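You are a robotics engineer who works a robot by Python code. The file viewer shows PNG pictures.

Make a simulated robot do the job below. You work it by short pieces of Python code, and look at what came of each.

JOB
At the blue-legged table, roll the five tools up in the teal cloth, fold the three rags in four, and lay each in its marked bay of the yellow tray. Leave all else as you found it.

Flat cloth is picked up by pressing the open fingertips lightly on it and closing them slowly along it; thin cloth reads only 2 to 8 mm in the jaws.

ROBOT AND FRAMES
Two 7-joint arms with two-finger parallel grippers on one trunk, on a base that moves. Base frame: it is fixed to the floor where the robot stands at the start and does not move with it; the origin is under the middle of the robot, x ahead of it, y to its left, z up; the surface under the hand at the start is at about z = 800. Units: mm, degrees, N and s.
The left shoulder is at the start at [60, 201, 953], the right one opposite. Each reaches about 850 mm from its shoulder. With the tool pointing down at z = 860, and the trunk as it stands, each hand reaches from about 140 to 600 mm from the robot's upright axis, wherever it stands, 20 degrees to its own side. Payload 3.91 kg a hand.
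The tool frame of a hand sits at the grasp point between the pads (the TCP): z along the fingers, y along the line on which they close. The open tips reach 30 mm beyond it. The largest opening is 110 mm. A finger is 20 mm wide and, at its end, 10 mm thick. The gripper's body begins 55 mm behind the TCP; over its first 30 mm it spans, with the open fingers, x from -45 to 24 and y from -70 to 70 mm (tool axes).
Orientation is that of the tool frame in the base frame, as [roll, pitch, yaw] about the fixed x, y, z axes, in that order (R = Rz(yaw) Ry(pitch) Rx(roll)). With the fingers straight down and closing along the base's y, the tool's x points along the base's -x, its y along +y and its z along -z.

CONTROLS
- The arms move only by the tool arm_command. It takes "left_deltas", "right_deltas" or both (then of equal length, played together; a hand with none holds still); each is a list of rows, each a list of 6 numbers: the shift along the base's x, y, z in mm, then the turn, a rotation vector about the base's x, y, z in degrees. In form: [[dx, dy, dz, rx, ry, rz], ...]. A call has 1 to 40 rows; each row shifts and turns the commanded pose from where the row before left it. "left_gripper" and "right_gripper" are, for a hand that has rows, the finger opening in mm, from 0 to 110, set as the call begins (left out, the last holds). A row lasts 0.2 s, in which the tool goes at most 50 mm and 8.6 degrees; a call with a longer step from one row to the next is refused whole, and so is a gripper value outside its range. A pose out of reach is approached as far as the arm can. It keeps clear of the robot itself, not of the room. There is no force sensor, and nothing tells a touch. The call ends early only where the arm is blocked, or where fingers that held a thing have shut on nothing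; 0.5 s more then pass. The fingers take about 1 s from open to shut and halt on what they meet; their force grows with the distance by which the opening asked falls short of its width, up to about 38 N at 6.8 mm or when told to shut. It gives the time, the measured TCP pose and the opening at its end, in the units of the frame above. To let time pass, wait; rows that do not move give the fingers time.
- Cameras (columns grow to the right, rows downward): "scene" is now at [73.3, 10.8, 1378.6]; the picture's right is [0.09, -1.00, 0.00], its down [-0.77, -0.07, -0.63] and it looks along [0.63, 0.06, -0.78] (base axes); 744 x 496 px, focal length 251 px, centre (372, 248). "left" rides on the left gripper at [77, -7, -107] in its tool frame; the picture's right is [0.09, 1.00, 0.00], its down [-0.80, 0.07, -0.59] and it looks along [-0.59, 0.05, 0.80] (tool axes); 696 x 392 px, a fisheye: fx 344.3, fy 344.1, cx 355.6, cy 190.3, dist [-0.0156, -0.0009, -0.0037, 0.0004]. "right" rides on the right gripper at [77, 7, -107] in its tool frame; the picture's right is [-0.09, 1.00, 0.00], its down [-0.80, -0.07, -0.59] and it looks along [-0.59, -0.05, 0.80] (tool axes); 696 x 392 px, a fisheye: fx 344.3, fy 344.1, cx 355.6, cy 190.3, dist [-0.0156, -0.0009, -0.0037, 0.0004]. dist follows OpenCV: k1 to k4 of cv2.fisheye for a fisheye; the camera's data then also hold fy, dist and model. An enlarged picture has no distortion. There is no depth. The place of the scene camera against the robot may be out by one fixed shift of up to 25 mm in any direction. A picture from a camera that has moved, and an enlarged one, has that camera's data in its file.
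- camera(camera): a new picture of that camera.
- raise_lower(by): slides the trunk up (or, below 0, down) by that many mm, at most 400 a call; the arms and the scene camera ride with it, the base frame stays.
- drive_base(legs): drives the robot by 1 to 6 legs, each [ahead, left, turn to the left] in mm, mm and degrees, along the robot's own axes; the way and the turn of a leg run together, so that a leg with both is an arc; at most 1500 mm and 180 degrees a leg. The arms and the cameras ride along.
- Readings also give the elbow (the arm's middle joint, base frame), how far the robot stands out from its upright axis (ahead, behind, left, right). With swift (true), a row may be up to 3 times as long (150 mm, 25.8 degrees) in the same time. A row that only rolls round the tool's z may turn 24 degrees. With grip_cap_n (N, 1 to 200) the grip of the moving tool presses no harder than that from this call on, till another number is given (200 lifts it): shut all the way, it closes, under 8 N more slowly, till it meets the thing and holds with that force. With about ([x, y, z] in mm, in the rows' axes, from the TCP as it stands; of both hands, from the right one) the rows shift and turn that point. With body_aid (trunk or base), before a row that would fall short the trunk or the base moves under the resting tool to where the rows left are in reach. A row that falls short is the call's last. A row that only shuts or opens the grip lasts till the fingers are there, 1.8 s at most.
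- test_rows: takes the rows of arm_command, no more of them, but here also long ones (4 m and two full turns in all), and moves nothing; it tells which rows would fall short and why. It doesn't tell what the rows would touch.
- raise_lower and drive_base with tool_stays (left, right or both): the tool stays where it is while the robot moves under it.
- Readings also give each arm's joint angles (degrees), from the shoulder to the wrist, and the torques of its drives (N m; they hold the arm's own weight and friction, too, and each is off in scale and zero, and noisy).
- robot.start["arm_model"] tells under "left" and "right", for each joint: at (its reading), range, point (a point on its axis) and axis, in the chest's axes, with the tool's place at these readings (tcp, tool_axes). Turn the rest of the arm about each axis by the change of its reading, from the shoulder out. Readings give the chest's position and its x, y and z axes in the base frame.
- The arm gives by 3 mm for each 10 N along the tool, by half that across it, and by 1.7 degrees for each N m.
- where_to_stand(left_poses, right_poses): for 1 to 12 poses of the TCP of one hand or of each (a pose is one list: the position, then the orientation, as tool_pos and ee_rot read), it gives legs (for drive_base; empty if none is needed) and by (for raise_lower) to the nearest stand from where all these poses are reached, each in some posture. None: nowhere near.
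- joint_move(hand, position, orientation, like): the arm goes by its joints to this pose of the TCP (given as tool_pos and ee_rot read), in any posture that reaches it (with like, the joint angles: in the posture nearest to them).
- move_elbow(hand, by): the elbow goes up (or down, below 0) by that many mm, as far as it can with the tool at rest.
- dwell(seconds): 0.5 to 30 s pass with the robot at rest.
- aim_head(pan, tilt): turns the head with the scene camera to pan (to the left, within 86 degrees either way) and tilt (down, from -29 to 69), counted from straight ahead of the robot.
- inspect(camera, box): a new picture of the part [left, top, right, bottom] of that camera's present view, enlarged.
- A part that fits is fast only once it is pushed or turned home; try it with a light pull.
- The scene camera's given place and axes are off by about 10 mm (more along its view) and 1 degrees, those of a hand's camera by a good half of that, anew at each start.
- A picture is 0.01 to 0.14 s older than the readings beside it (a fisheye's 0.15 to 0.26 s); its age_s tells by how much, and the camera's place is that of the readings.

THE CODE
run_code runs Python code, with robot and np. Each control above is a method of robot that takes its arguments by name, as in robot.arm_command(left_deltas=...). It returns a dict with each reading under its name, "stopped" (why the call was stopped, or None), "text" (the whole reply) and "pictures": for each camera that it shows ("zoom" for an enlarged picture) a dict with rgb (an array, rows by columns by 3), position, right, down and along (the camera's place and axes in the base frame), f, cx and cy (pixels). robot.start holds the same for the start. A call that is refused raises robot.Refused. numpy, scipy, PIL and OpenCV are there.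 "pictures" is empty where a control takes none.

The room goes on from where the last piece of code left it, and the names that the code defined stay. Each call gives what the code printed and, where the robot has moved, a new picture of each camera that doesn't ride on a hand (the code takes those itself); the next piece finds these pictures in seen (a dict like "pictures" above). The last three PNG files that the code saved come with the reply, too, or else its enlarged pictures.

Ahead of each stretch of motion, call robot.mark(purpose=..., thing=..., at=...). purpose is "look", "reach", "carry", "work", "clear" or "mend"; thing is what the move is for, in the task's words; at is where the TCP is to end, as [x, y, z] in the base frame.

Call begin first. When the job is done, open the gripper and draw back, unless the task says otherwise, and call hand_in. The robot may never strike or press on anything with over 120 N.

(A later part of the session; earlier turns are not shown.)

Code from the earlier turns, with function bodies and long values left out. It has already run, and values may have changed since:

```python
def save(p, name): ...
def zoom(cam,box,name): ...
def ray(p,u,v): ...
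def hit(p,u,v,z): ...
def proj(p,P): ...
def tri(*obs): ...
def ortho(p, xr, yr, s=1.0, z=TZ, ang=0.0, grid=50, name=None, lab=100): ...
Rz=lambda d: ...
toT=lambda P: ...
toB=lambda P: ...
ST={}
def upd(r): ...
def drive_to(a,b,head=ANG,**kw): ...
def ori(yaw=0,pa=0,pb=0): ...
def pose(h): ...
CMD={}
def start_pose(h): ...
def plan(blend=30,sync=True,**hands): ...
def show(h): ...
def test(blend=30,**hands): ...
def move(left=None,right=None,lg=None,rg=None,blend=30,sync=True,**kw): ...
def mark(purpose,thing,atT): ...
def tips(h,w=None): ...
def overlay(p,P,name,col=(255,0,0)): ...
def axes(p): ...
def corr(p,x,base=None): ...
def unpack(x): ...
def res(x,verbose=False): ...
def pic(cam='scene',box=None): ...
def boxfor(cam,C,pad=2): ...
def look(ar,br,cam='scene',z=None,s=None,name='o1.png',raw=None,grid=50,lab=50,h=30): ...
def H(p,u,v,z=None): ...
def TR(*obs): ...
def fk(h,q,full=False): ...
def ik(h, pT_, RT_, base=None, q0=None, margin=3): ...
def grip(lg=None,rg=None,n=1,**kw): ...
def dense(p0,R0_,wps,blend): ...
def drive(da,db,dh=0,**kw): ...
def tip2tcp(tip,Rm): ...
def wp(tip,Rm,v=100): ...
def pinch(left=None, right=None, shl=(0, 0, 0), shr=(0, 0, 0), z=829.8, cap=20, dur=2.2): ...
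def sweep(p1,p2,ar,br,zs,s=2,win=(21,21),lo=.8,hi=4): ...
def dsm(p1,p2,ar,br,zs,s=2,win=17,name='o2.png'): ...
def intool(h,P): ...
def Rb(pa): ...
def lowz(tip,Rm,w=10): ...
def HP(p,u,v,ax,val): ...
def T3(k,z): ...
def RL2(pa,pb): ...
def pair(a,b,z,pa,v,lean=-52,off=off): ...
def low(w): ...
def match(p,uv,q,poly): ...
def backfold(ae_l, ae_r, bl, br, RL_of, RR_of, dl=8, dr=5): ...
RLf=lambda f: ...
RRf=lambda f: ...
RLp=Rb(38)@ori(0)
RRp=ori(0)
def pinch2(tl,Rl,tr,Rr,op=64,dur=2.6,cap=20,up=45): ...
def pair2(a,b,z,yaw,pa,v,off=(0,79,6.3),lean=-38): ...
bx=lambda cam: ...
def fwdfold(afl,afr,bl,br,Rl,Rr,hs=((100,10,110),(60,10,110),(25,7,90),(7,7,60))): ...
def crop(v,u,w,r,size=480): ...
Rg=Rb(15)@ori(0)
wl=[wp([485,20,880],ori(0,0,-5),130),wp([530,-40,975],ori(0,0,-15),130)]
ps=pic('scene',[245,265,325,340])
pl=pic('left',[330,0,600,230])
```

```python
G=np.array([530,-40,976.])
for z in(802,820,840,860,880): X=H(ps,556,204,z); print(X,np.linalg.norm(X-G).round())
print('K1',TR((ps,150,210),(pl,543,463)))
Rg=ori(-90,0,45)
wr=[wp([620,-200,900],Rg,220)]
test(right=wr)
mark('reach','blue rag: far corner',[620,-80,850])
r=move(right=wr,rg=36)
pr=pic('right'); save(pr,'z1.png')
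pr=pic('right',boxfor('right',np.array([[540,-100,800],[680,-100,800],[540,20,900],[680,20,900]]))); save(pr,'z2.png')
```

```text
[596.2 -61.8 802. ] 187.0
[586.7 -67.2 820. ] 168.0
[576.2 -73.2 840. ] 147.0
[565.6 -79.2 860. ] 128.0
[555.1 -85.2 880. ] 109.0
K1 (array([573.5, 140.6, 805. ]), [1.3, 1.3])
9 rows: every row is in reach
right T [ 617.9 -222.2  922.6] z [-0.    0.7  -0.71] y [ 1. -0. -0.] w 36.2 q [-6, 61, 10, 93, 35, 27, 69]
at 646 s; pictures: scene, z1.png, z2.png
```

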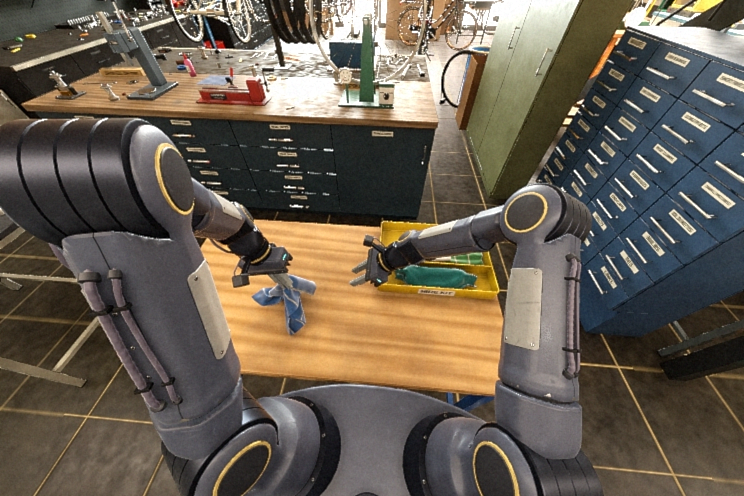

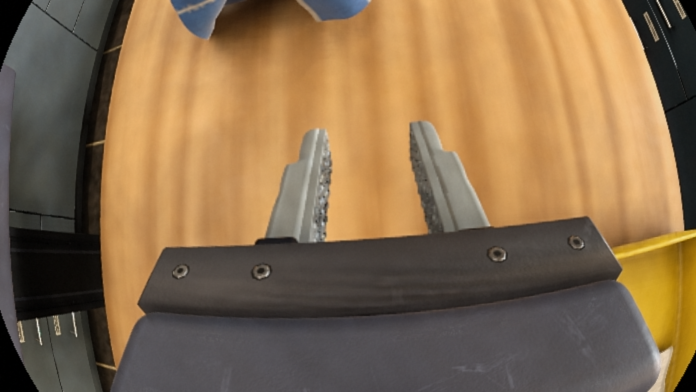

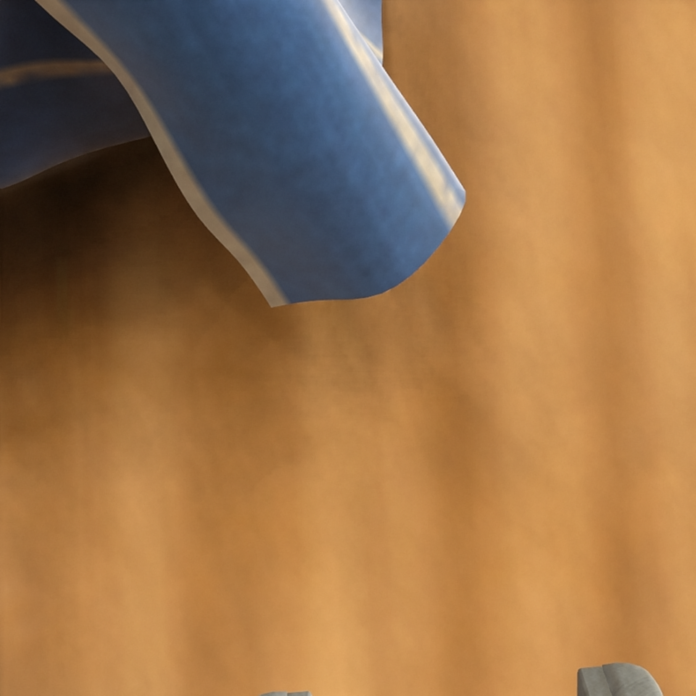

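```python
print('K2',TR((ps,556,205),(pr,272,307)))
side=[(272,307),(240,262),(195,215),(150,135),(110,70),(35,0)]
for uv in[(530,197),(500,186),(470,178),(440,170)]: print('side',match(ps,uv,pr,side))
far=[(272,307),(330,300),(380,294),(420,268),(455,225),(466,195)]
for uv in[(566,185),(576,160),(578,140),(562,113)]: print('far',match(ps,uv,pr,far))
```

```text
K2 (array([585. , -68.2, 821.6]), [0.4, 0.4])
side (array([572. , -63.8, 852.6]), 0.1, array([184., 195.]))
side (array([563. , -56.5, 878.1]), 0.0, array([101.,  61.]))
side (array([556.4, -49.1, 889.3]), 4.2, array([35.,  0.]))
side (array([557.1, -37.5, 884.8]), 9.8, array([38.,  3.]))
far (array([594.6, -71.5, 825.7]), 0.0, array([311., 302.]))
far (array([606.8, -74.5, 830. ]), 0.1, array([361., 296.]))
far (array([616.6, -73.7, 833. ]), 0.0, array([403., 279.]))
far (array([629.6, -63. , 836.2]), 0.1, array([457., 220.]))
at 646 s; pictures: none, as the robot has not moved
```

```python
wl=[wp([512,0,925],ori(0,0,-12),120),wp([480,45,870],ori(0,0,-8),120),wp([455,65,828],ori(0,0,-5),100)]
mark('work','blue rag: lay the corner out flat',wl[-1][0])
r=move(left=wl,blend=25)
grip(lg=40,n=2)
wl=[wp([455,68,880],ori(0,0,-5),130),wp([530,160,950],ori(-30),180)]
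mark('reach','blue rag: left corner',[570,130,830])
r=move(left=wl,blend=25)
ps=look((420,700),(-120,200),raw='z1.png',h=50,name=None)
pl=look((420,700),(-120,200),cam='left',raw='z2.png',h=50,grid=20,lab=40)
```

```text
left T [454.9  67.7 859. ] z [-0.01 -0.09 -1.  ] y [ 0.01  1.   -0.09] w 4.3 q [6, 42, -38, 120, 36, 19, -68]
t 650.1 w 40.5 36.2
left T [530.8 158.8 981.3] z [-0. -0. -1.] y [ 0.5   0.87 -0.  ] w 40.5 q [-3, 34, -51, 99, 14, 46, -78]
at 653 s; pictures: scene, z1.png, z2.png, o1.png
```

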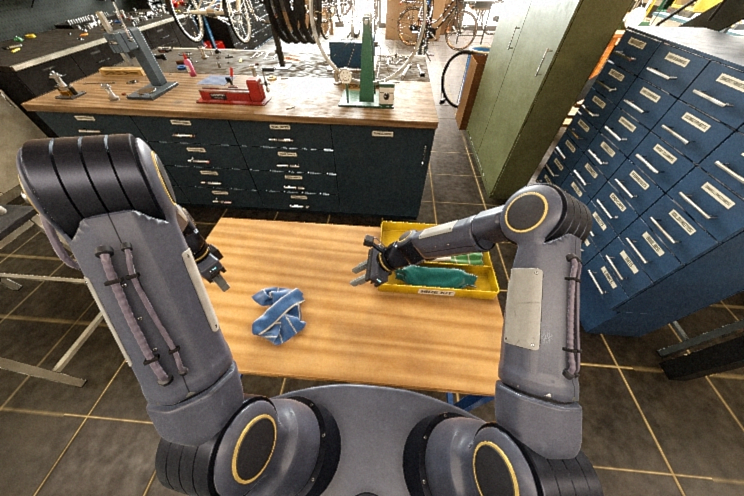

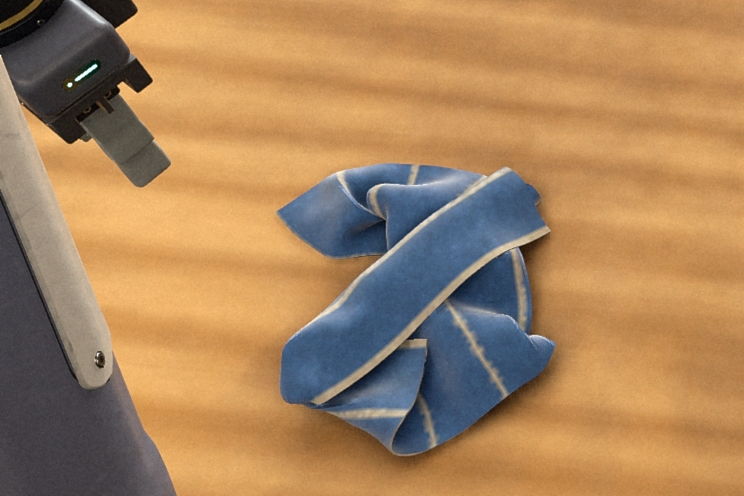

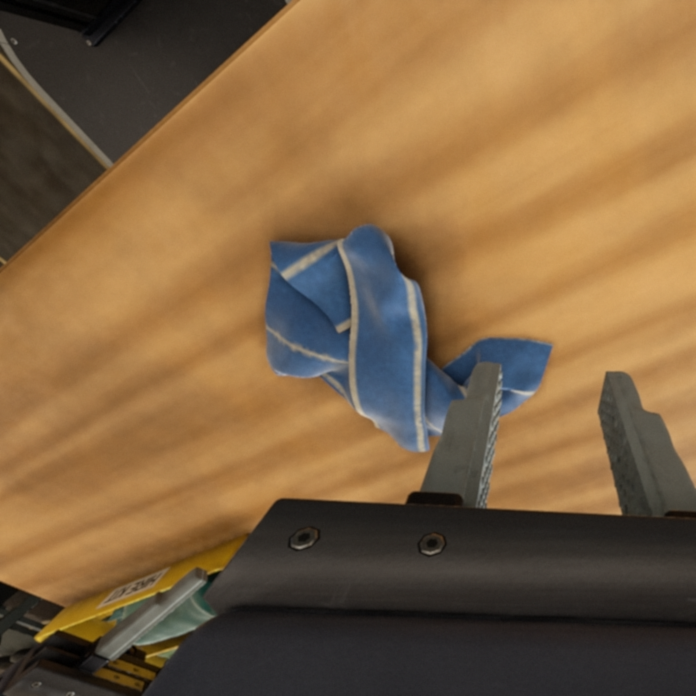

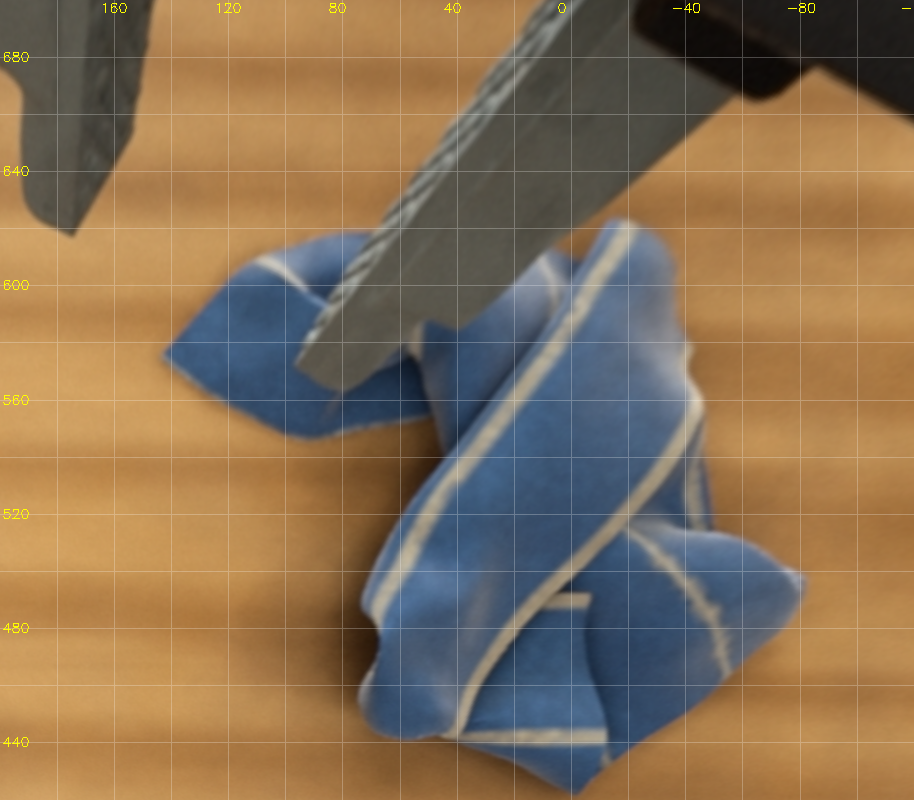

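```python
B_=np.array([[540,-80,800],[640,-80,800],[540,20,840],[640,20,840]])
pr=pic('right',boxfor('right',B_)); save(pr,'z1.png'); ps2=pic('scene',boxfor('scene',B_)); save(ps2,'z2.png'); pl2=pic('left',boxfor('left',B_)); save(pl2,'z3.png')
```

```text
at 653 s; pictures: z1.png, z2.png, z3.png
```

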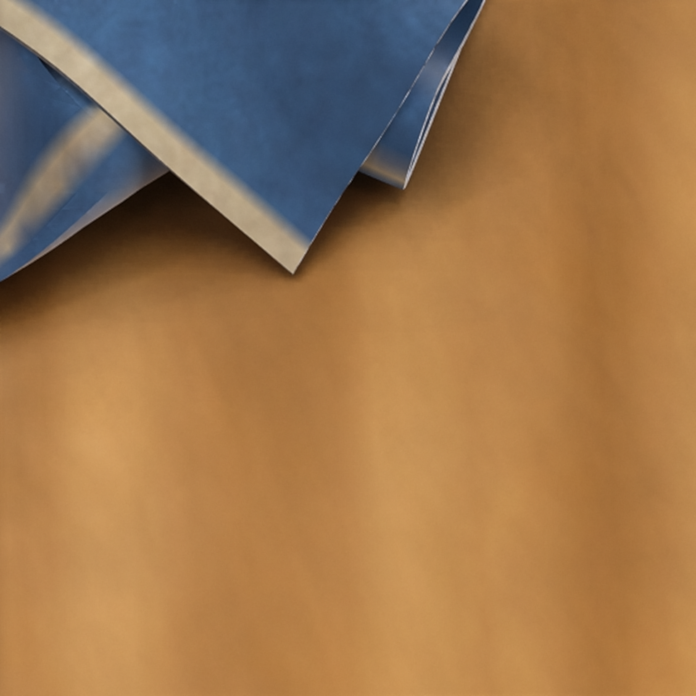

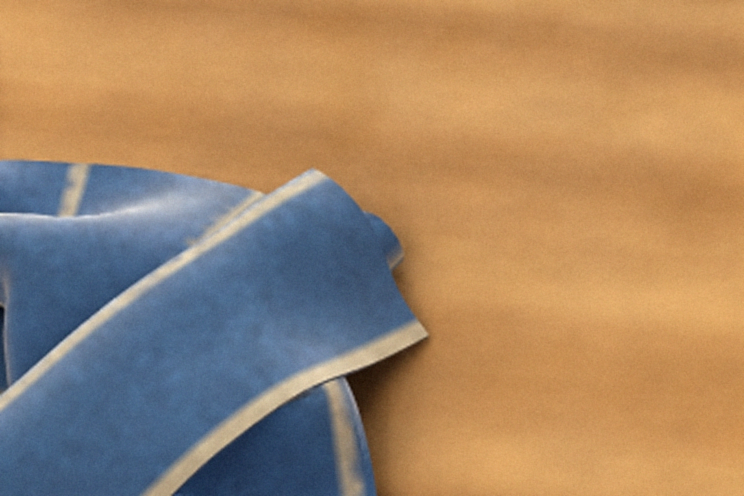

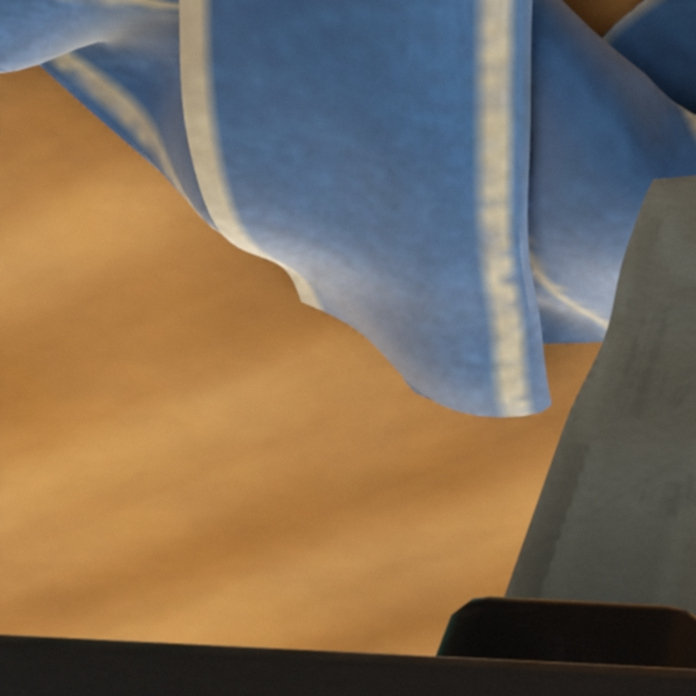

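```python
print('K2',TR((ps2,427,336),(pr,294,273),(pl2,301,301)))
side=[(294,273),(170,170),(40,57),(0,25)]
for uv in[(400,349),(370,364),(340,377),(300,394)]: print('side',match(ps2,uv,pr,side))
far=[(294,273),(360,170),(420,72),(465,0)]
for uv in[(405,300),(388,265),(375,232),(360,205)]: print('far',match(ps2,uv,pr,far))
print('under',TR((ps2,403,255),(pr,405,188)))
print('stripe5 end',TR((ps2,320,172),(pl2,515,416)))
for uv in[(170,170),(80,230),(0,280)]: print('under side',H(pr,*uv,806))
```

```text
K2 (array([577.7, -40.7, 800.5]), [1.2, 1.1, 0.8])
side (array([571.1, -35. , 803.7]), 0.0, array([242., 230.]))
side (array([563.9, -30.1, 808.5]), 0.0, array([191., 187.]))
side (array([555.8, -26.4, 816.7]), 0.0, array([127., 132.]))
side (array([546. , -21.1, 826. ]), 0.0, array([45., 62.]))
far (array([586. , -32. , 801.6]), 0.1, array([332., 213.]))
far (array([593. , -26.7, 806.5]), 0.0, array([368., 158.]))
far (array([599.3, -22.7, 812. ]), 0.1, array([400., 105.]))
far (array([604.7, -18.1, 815.6]), 0.0, array([429.,  57.]))
under (array([598.6, -28.3, 801.5]), [0.3, 0.3])
stripe5 end (array([611.1,  -6.6, 819.5]), [0.1, 0.1])
under side [560.  -24.4 806. ]
under side [544.6 -33.6 806. ]
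under side [530.9 -41.1 806. ]
at 653 s; pictures: none, as the robot has not moved
```

```python
print(TR((ps,277,211),(pl,552,345)))
K1=TR((ps,277,211),(pl,552,345))[0]; u1=np.array([.1,-.995]); c1=K1[:2]+16*u1
R1=ori(6); R2=ori(0,0,7); t2=np.array([577.5,-33,802.])
wl=[wp([*c1,850],R1,150),wp([*c1,812],R1,90),wp([*c1,798.8],R1,30)]; wr=[wp(t2+[0,-12,55],R2,200),wp(t2+[0,0,15],R2,90),wp(t2,R2,30)]
test(left=wl,right=wr,blend=10)
mark('reach','blue rag: two neighbouring corners',wr[-1][0])
r=move(left=wl,right=wr,lg=42,rg=34,blend=10)
save(pic('right',[230,20,500,230]),'z1.png'); save(pic('left',[230,20,500,230]),'z2.png')
```

```text
(array([574. , 143.7, 803.8]), [0.0, 0.0])
18 rows: every row is in reach
left T [576.7 126.9 831.7] z [ 0.   -0.01 -1.  ] y [-0.1   1.   -0.01] w 40.5 q [3, 59, -45, 92, 38, 34, -52]
right T [574.8 -37.8 833.3] z [ 0.    0.12 -0.99] y [0.   0.99 0.12] w 33.2 q [-47, 90, -5, 51, -5, 48, 50]
at 657 s; pictures: scene, z1.png, z2.png
```

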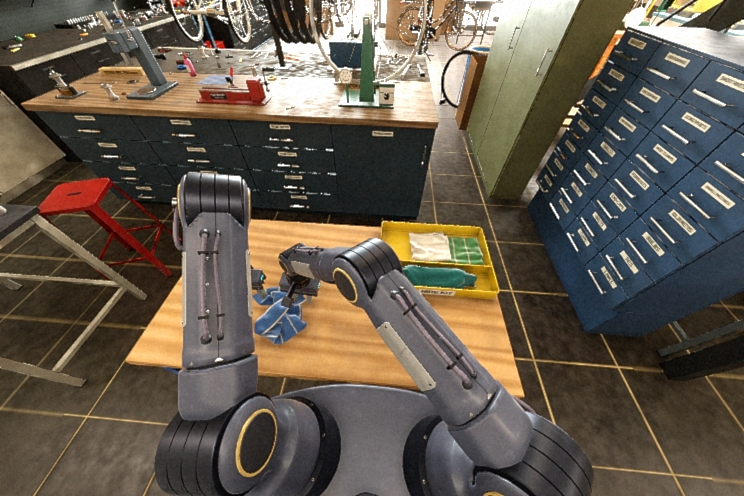

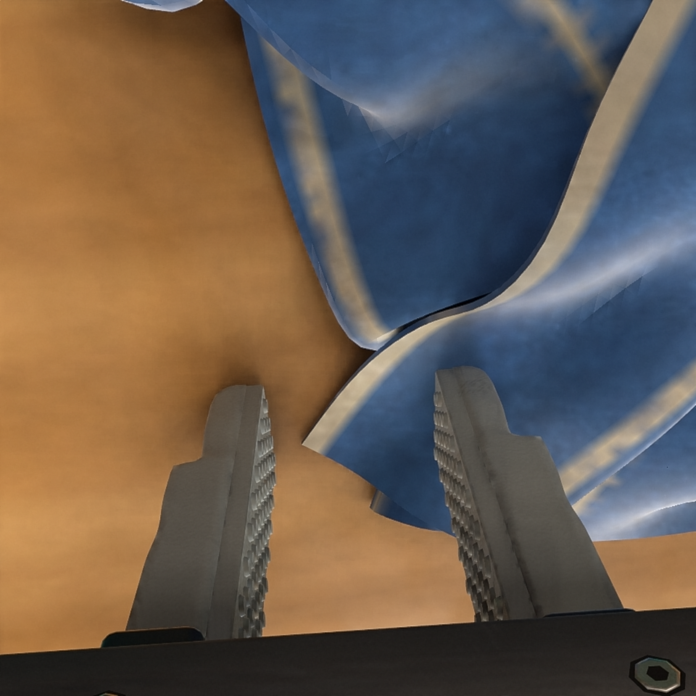

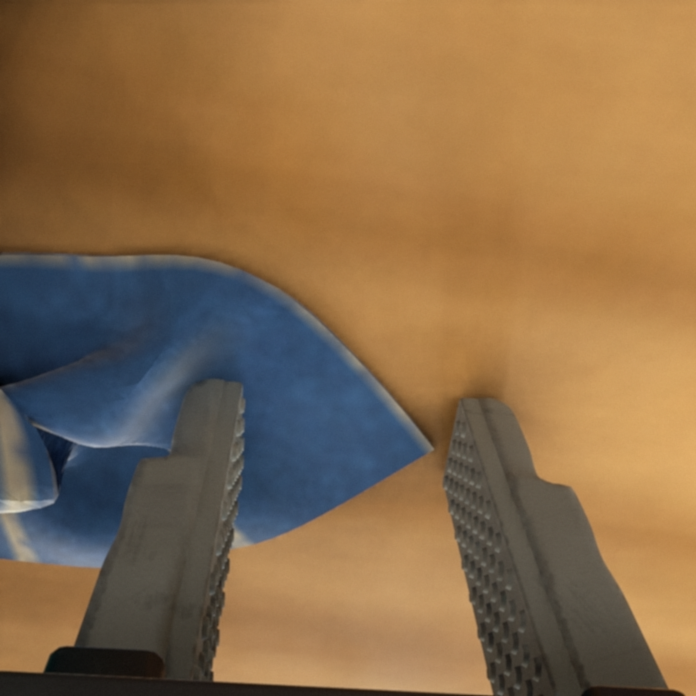

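```python
n=6; sh=np.array([0,14.,-0.5])
upd(robot.arm_command(left_deltas=[[0]*6]*11,right_deltas=[list(toB(sh/n))+[0,0,0]]*n+[[0]*6]*5,left_gripper=0,right_gripper=0,grip_cap_n=7)); CMD['right']=(CMD['right'][0]+sh,CMD['right'][1])
print(ST['left_grip_width'],ST['right_grip_width'])
grip(lg=0,rg=0,grip_cap_n=20)
save(pic('right',[230,20,500,230]),'z1.png'); save(pic('left',[230,20,500,230]),'z2.png')
```

```text
1.9 2.4
t 659.9 w 1.9 2.4
at 660 s; pictures: scene, z1.png, z2.png
```

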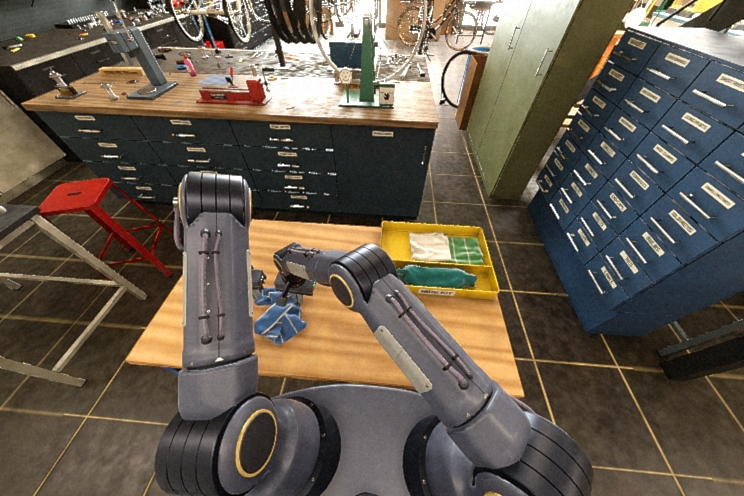

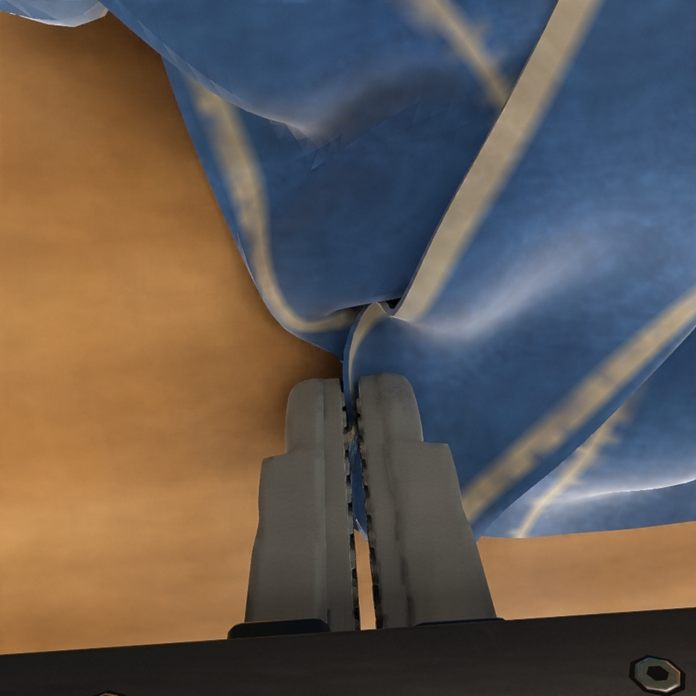

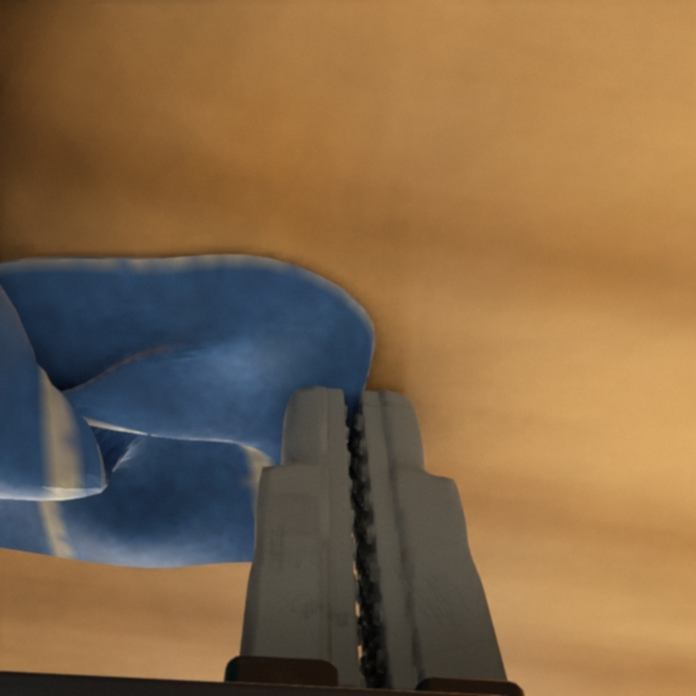

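```python
wl=[wp([576,125,900],ori(0),110),wp([600,60,1040],ori(-22),160)]
wr=[wp([577,-40,900],ori(10,0,5),110),wp([600,-130,1040],ori(32),160)]
mark('work','blue rag: spread it',[680,-228,1170])
r=move(left=wl,right=wr,blend=50)
ps=pic('scene',boxfor('scene',np.array([[600,130,1060],[600,-200,1060],[500,130,800],[500,-200,800]]))); save(ps,'z1.png')
pr=pic('right'); save(pr,'z2.png')
```

```text
left T [ 600.6   59.7 1072.6] z [-0.  0. -1.] y [0.38 0.92 0.  ] w 1.9 q [-27, 35, -60, 91, 13, 61, -53]
right T [ 598.4 -131.2 1071.7] z [-0.  0. -1.] y [-0.53  0.85  0.  ] w 2.4 q [-45, 61, -1, 60, -14, 74, 17]
at 663 s; pictures: scene, z1.png, z2.png
```

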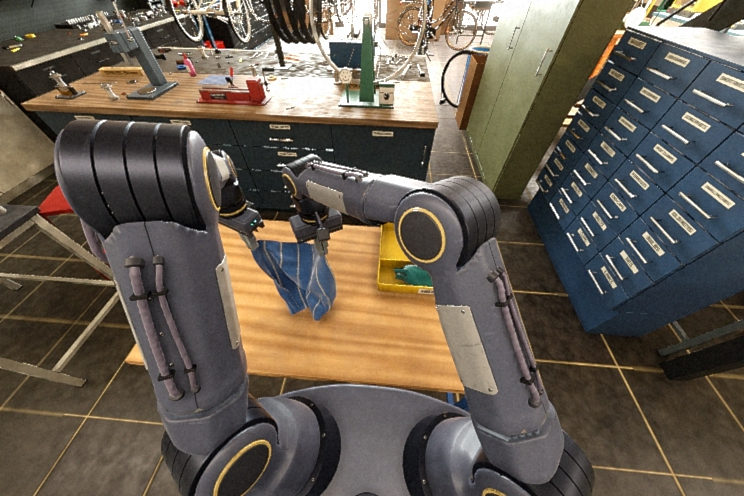

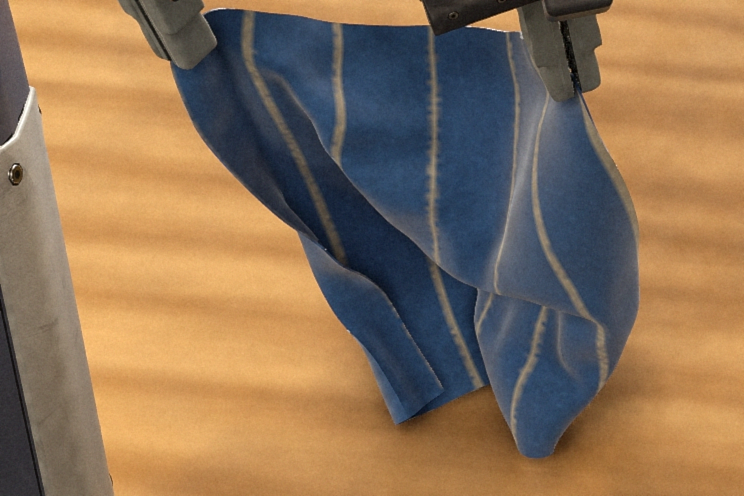

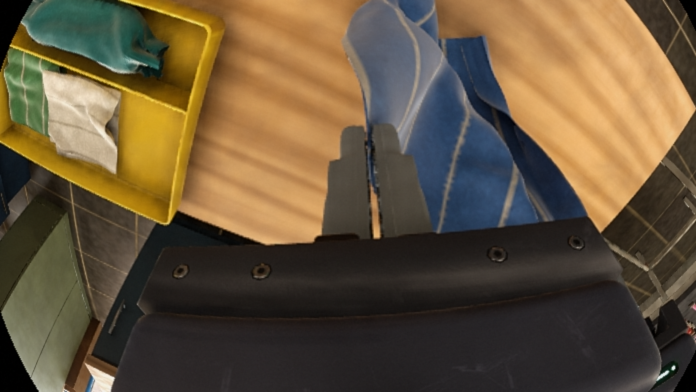

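```python
RLb=ori(-38); RRb=ori(49)
wl=[wp([680,8,1135],RLb,160)]; wr=[wp([680,-232,1135],RRb,160)]
r=move(left=wl,right=wr)
upd(robot.dwell(seconds=0.5))
ps=pic('scene',boxfor('scene',np.array([[680,70,1160],[680,-300,1160],[660,70,820],[660,-300,820]]))); save(ps,'z1.png')
pr=pic('right'); save(pr,'z2.png'); pl=pic('left'); save(pl,'z3.png')
```

```text
left T [ 680.5    7.2 1166.9] z [-0.  0. -1.] y [ 0.62  0.78 -0.  ] w 1.9 q [-26, 39, -53, 65, 11, 82, -57]
right T [ 678.1 -232.5 1166.5] z [-0.  0. -1.] y [-0.75  0.66  0.  ] w 2.4 q [-34, 56, 1, 46, -17, 90, -13]
at 666 s; pictures: scene, z1.png, z2.png, z3.png
```

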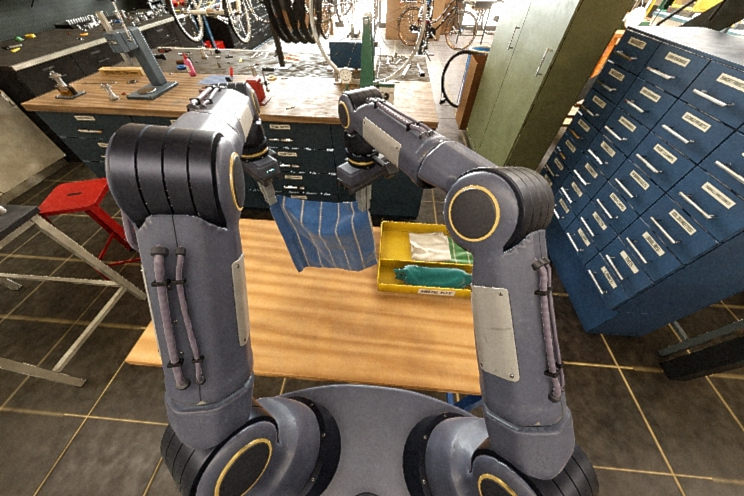

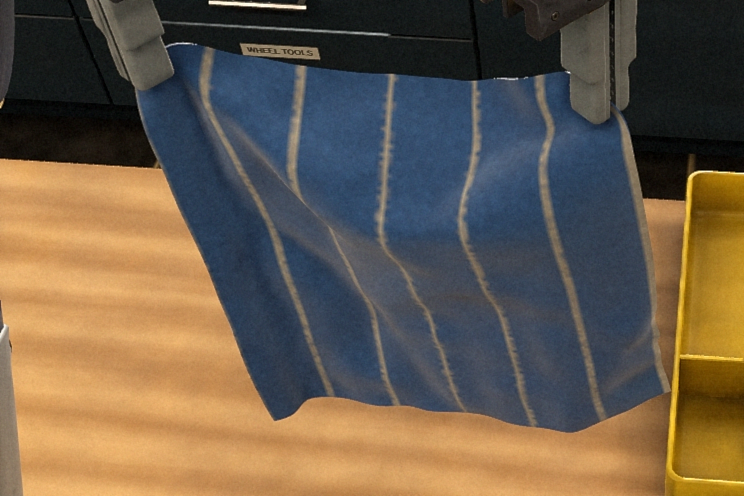

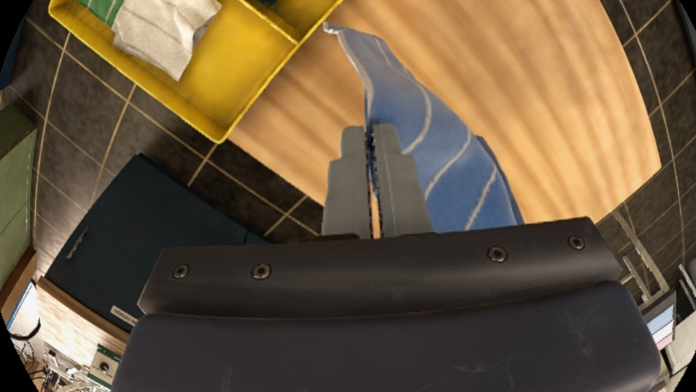

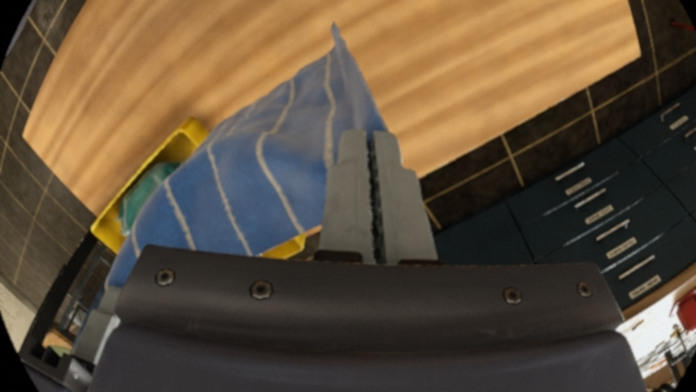

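```python
print('BL',TR((ps,275,420),(pl,334,22)),'BR',TR((ps,669,392),(pr,324,25)))
top=[(170,45),(207,47),(301,66),(391,74),(476,81),(541,77),(570,72)]
print(np.array([HP(ps,u,v,0,690.) for u,v in top]).round())
```

```text
BL (array([650.5,  -9. , 860.7]), [1.3, 1.3]) BR (array([ 697.5, -272.8,  860. ]), [1.2, 1.2])
[[ 690.   -5. 1149.]
 [ 690.  -25. 1149.]
 [ 690.  -73. 1140.]
 [ 690. -121. 1138.]
 [ 690. -166. 1137.]
 [ 690. -200. 1142.]
 [ 690. -216. 1147.]]
at 666 s; pictures: none, as the robot has not moved
```

```python
path=[(758,1102,10,160),(748,1077,10,120),(640,1052,5,140),(535,1005,0,140),(482,945,0,110)]
wl=[wp([a,33,z],Rb(pa)@RLb,v) for a,z,pa,v in path]; wr=[wp([a,-209,z],Rb(pa)@RRb,v) for a,z,pa,v in path]
test(left=wl+[wp([630,33,808],RLb)],right=wr+[wp([630,-209,808],RRb)],blend=30)
mark('work','blue rag: lay its lower half on the table',wr[-1][0])
r=move(left=wl,right=wr,blend=30)
p=look((440,740),(-270,90),raw='z1.png',h=160,grid=20,lab=40)
pr=pic('right'); save(pr,'z2.png')
```

```text
26 rows: every row is in reach
left T [481.9  33.  976.4] z [-0. -0. -1.] y [ 0.62  0.79 -0.  ] w 1.9 q [-26, 28, -57, 122, 9, 34, -70]
right T [ 479.8 -210.2  976.7] z [-0.  0. -1.] y [-0.75  0.66  0.  ] w 2.4 q [-44, 50, 1, 102, -21, 44, 13]
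at 671 s; pictures: scene, z1.png, o1.png, z2.png
```

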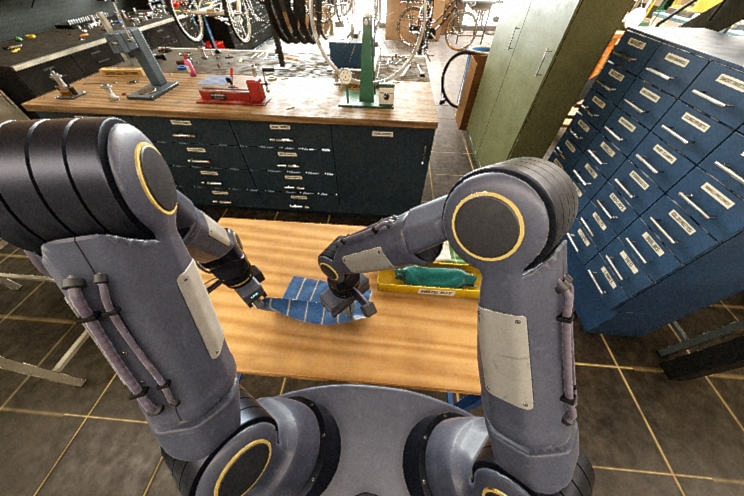

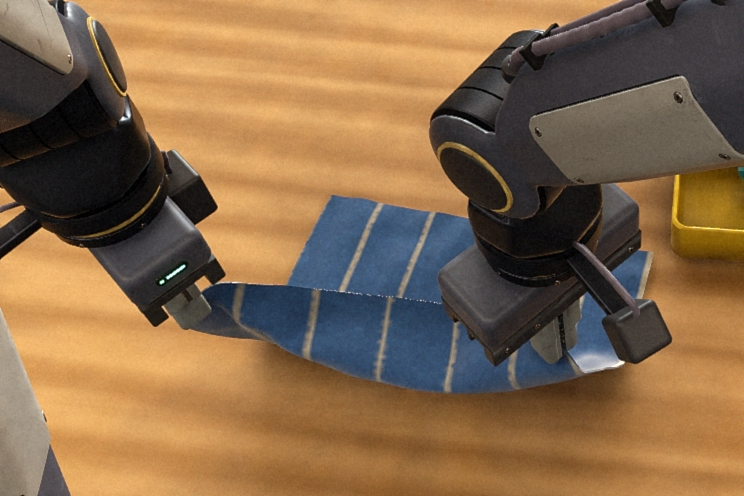

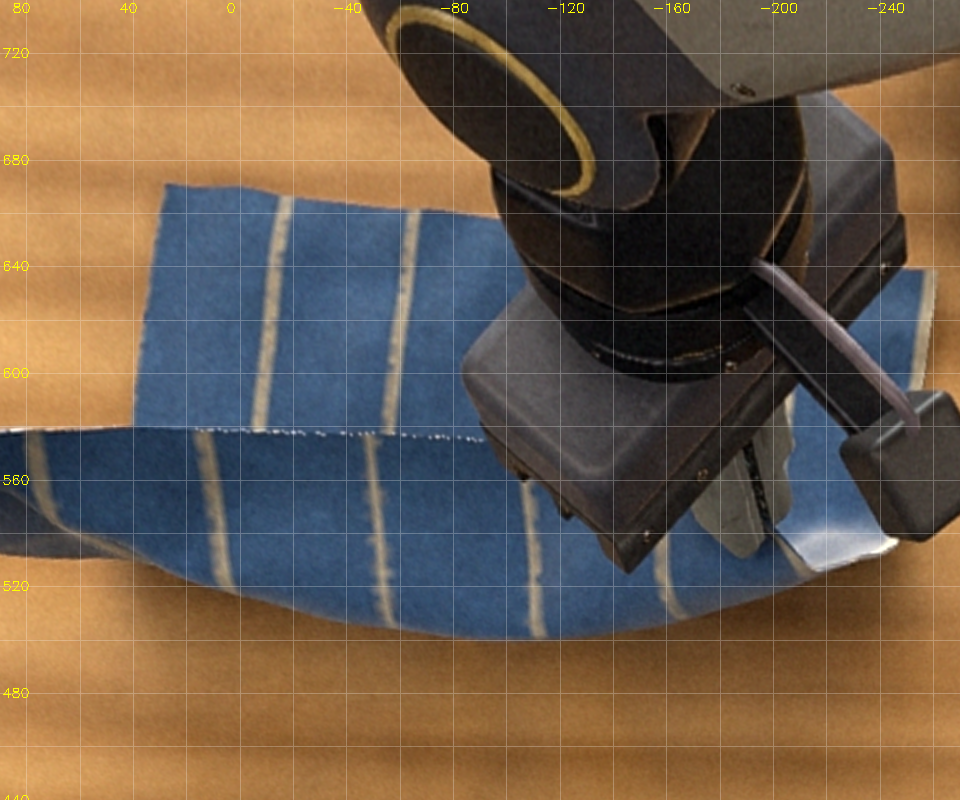

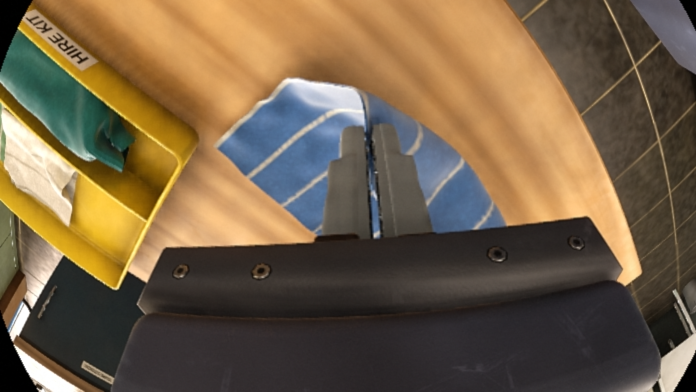

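```python
sd=np.array([.993,-.118]); FL=np.array([642,2.]); FR=np.array([624,-240.]); RLb2=ori(-44); RRb2=ori(43)
hs=[(112,-78,120),(60,-24,100),(30,-4,70)]
wl=[wp([*(FL+d_*sd),800+h],RLb2,v) for h,d_,v in hs]; wr=[wp([*(FR+d_*sd),800+h],RRb2,v) for h,d_,v in hs]
mark('work','blue rag: first fold',[*FR,840])
r=move(left=wl,right=wr,blend=20)
p=look((460,710),(-290,80),raw='z1.png',h=60,grid=20,lab=40)
save(pic('right',[130,0,560,260]),'z2.png')
```

```text
left T [638.    2.2 861.4] z [-0. -0. -1.] y [ 0.7   0.71 -0.01] w 1.9 q [-10, 58, -38, 90, 21, 36, -72]
right T [ 617.2 -240.9  860.8] z [-0. -0. -1.] y [-0.68  0.73  0.  ] w 2.4 q [-29, 70, -3, 79, -23, 42, 3]
at 674 s; pictures: scene, z1.png, o1.png, z2.png
```

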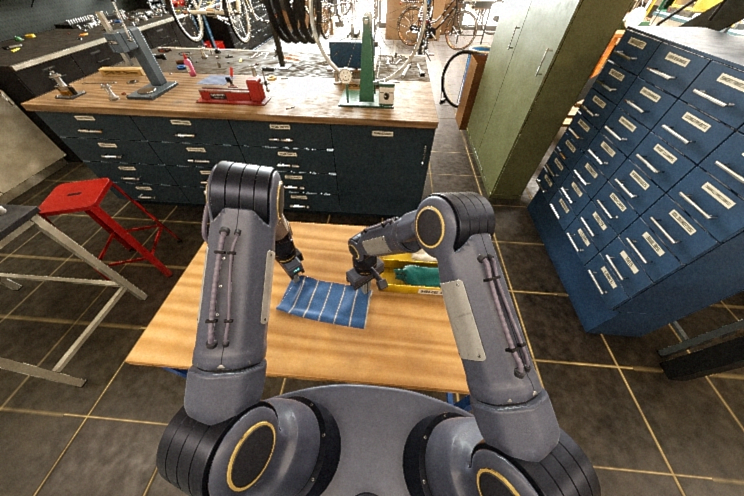

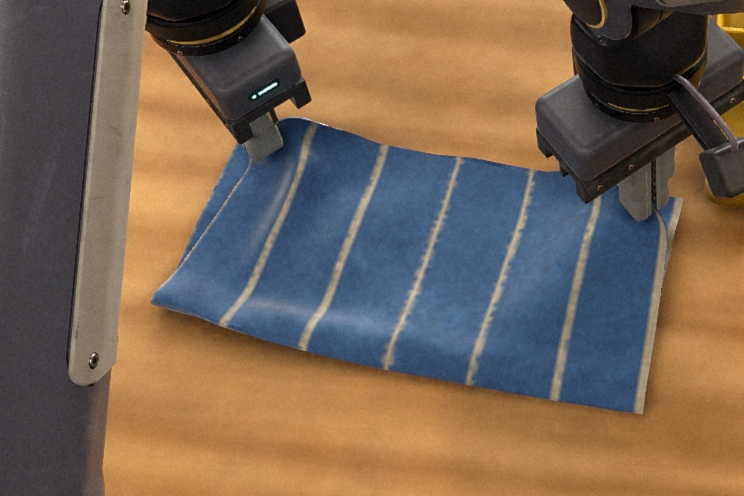

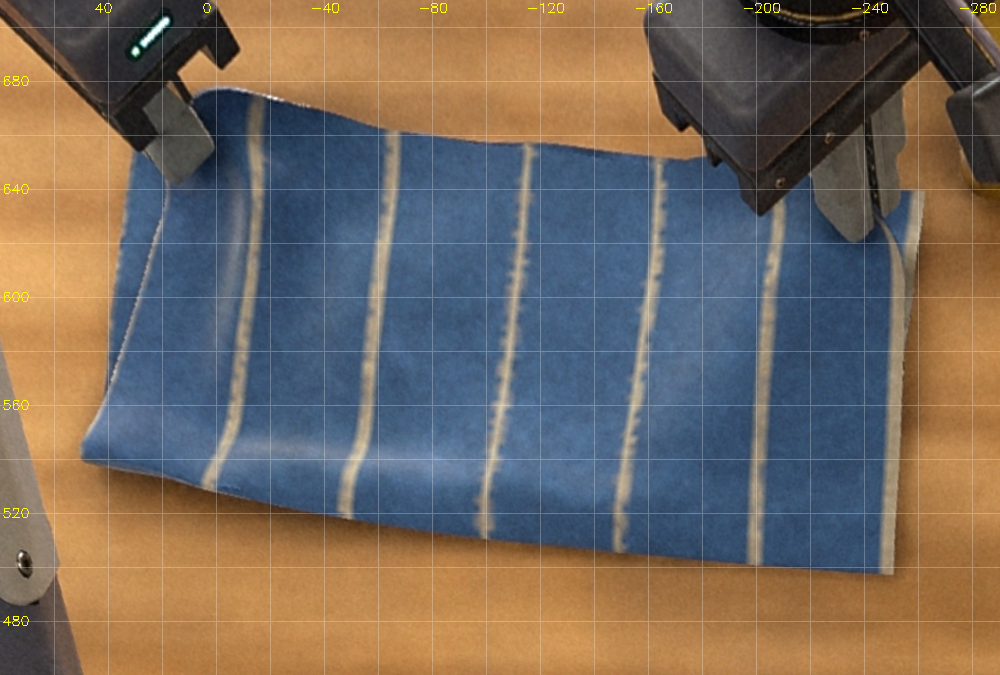

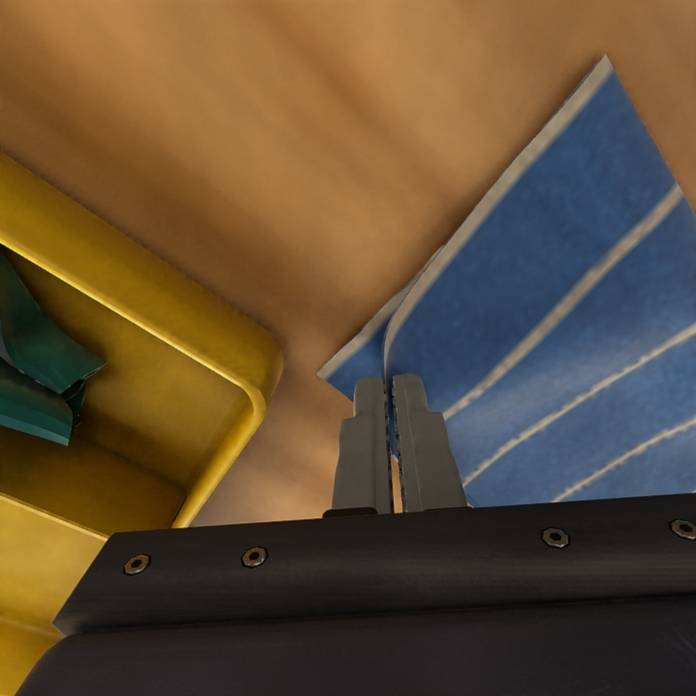

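```python
r=move(left=[wp([641,4,810],RLb2,50)],right=[wp([623,-241,810],RRb2,50)])
mark('clear','blue rag',[630,-130,935])
r=move(left=[wp([647,10,811],RLb2,20)],right=[wp([624,-242,812],RRb2,20)],lg=30,rg=20)
wl=[wp([651,14,850],RLb2,110),wp([545,10,905],Rb(20)@ori(-28),170)]; wr=[wp([626,-243,855],RRb2,110),wp([630,-130,910],ori(-6),170)]
r=move(left=wl,right=wr,blend=25)
p=look((460,710),(-290,80),cam='right',raw='z1.png',h=20,grid=20,lab=40)
```

```text
left T [641.5   4.1 841.3] z [-0. -0. -1.] y [ 0.7   0.71 -0.01] w 1.9 q [-8, 61, -37, 88, 22, 34, -73]
right T [ 620.8 -241.9  841.8] z [-0.  0. -1.] y [-0.68  0.73  0.  ] w 2.4 q [-28, 73, -3, 78, -23, 41, 3]
left T [647.1   9.7 842.4] z [-0. -0. -1.] y [ 0.7   0.71 -0.01] w 30.0 q [-8, 61, -37, 86, 21, 36, -73]
right T [ 620.9 -243.   843.1] z [-0. -0. -1.] y [-0.68  0.73  0.  ] w 20.2 q [-28, 73, -3, 78, -23, 41, 3]
left T [535.7  10.  935.4] z [ 0.34 -0.   -0.94] y [0.45 0.88 0.16] w 30.0 q [-2, 28, -27, 127, 27, 2, -77]
right T [ 627.1 -131.1  941.1] z [-0.01 -0.   -1.  ] y [ 0.11  0.99 -0.  ] w 20.2 q [-44, 74, -10, 58, -6, 61, 49]
at 679 s; pictures: scene, z1.png, o1.png
```

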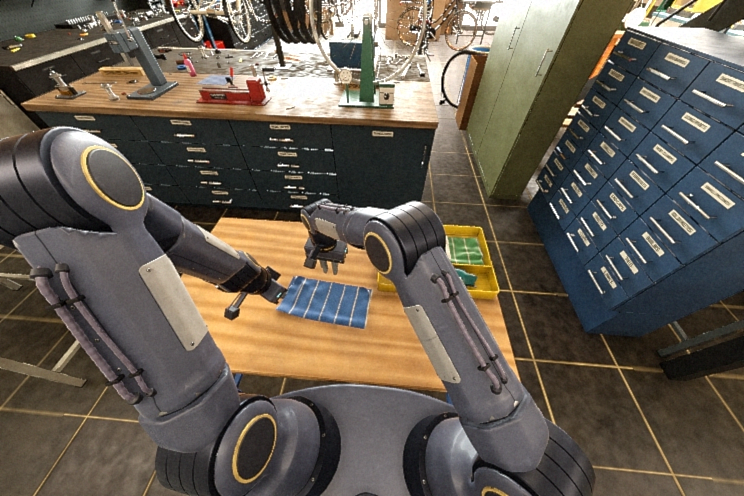

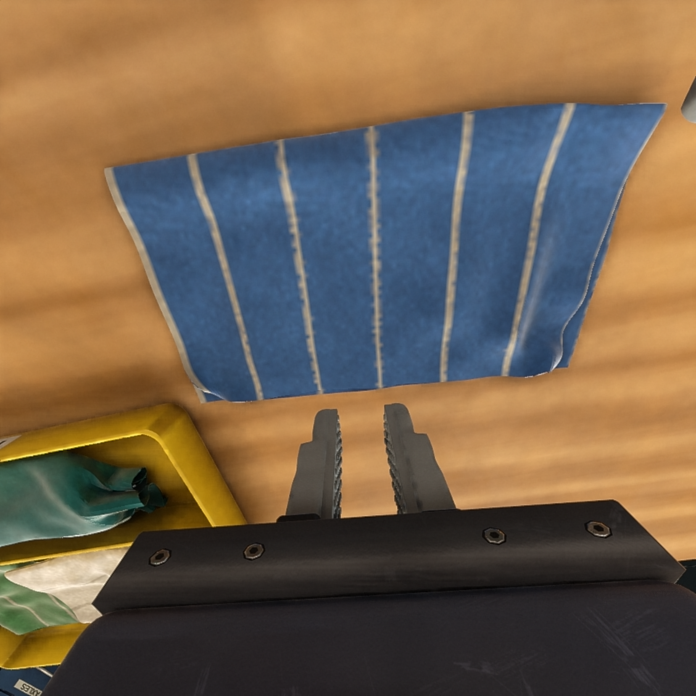

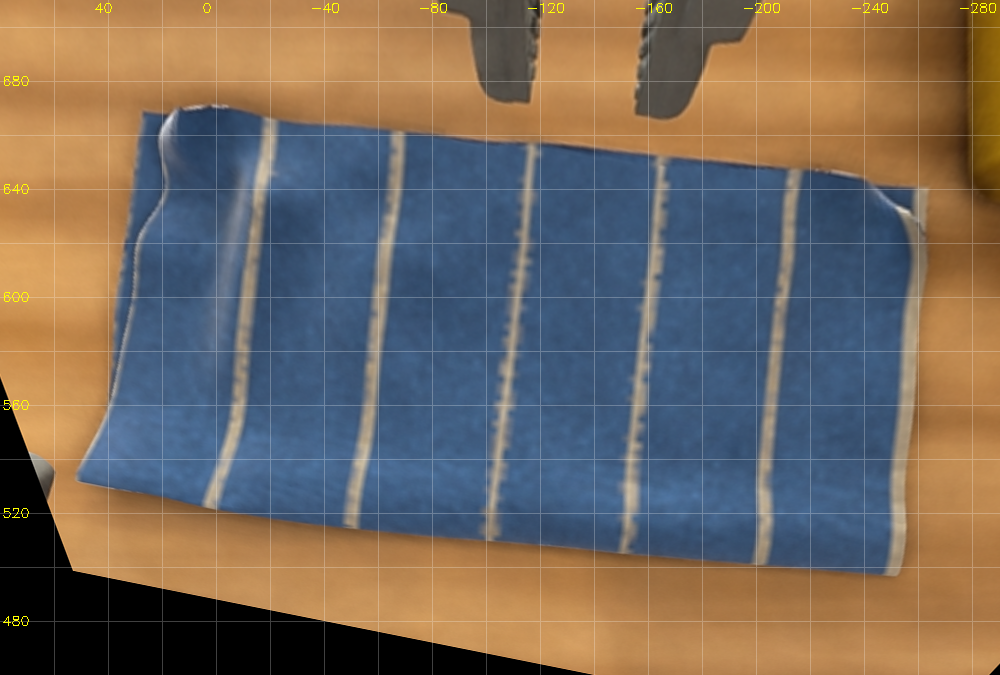

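```python
mark('reach','blue rag: centre line of the strip',[635.5,-114.6,830])
r=pinch2([551,-105.3,806.8],Rz(-6.2)@RLp,[635.5,-114.6,800.5],Rz(-6.2)@RRp)
save(pic('right',[130,0,580,260]),'z1.png'); save(pic('left',[130,0,580,260]),'z2.png')
```

```text
left T [ 532.5 -103.6  832.4] z [ 0.61 -0.06 -0.79] y [0.11 0.99 0.01] w 64.0 q [29, 61, 15, 134, 10, -55, -49]
right T [ 632.8 -115.1  832.6] z [ 0. -0. -1.] y [ 0.1   0.99 -0.  ] w 64.5 q [-41, 89, -10, 50, -6, 54, 50]
w 4.6 4.3
t 689.1 w 4.3 4.1
at 689 s; pictures: scene, z1.png, z2.png
```

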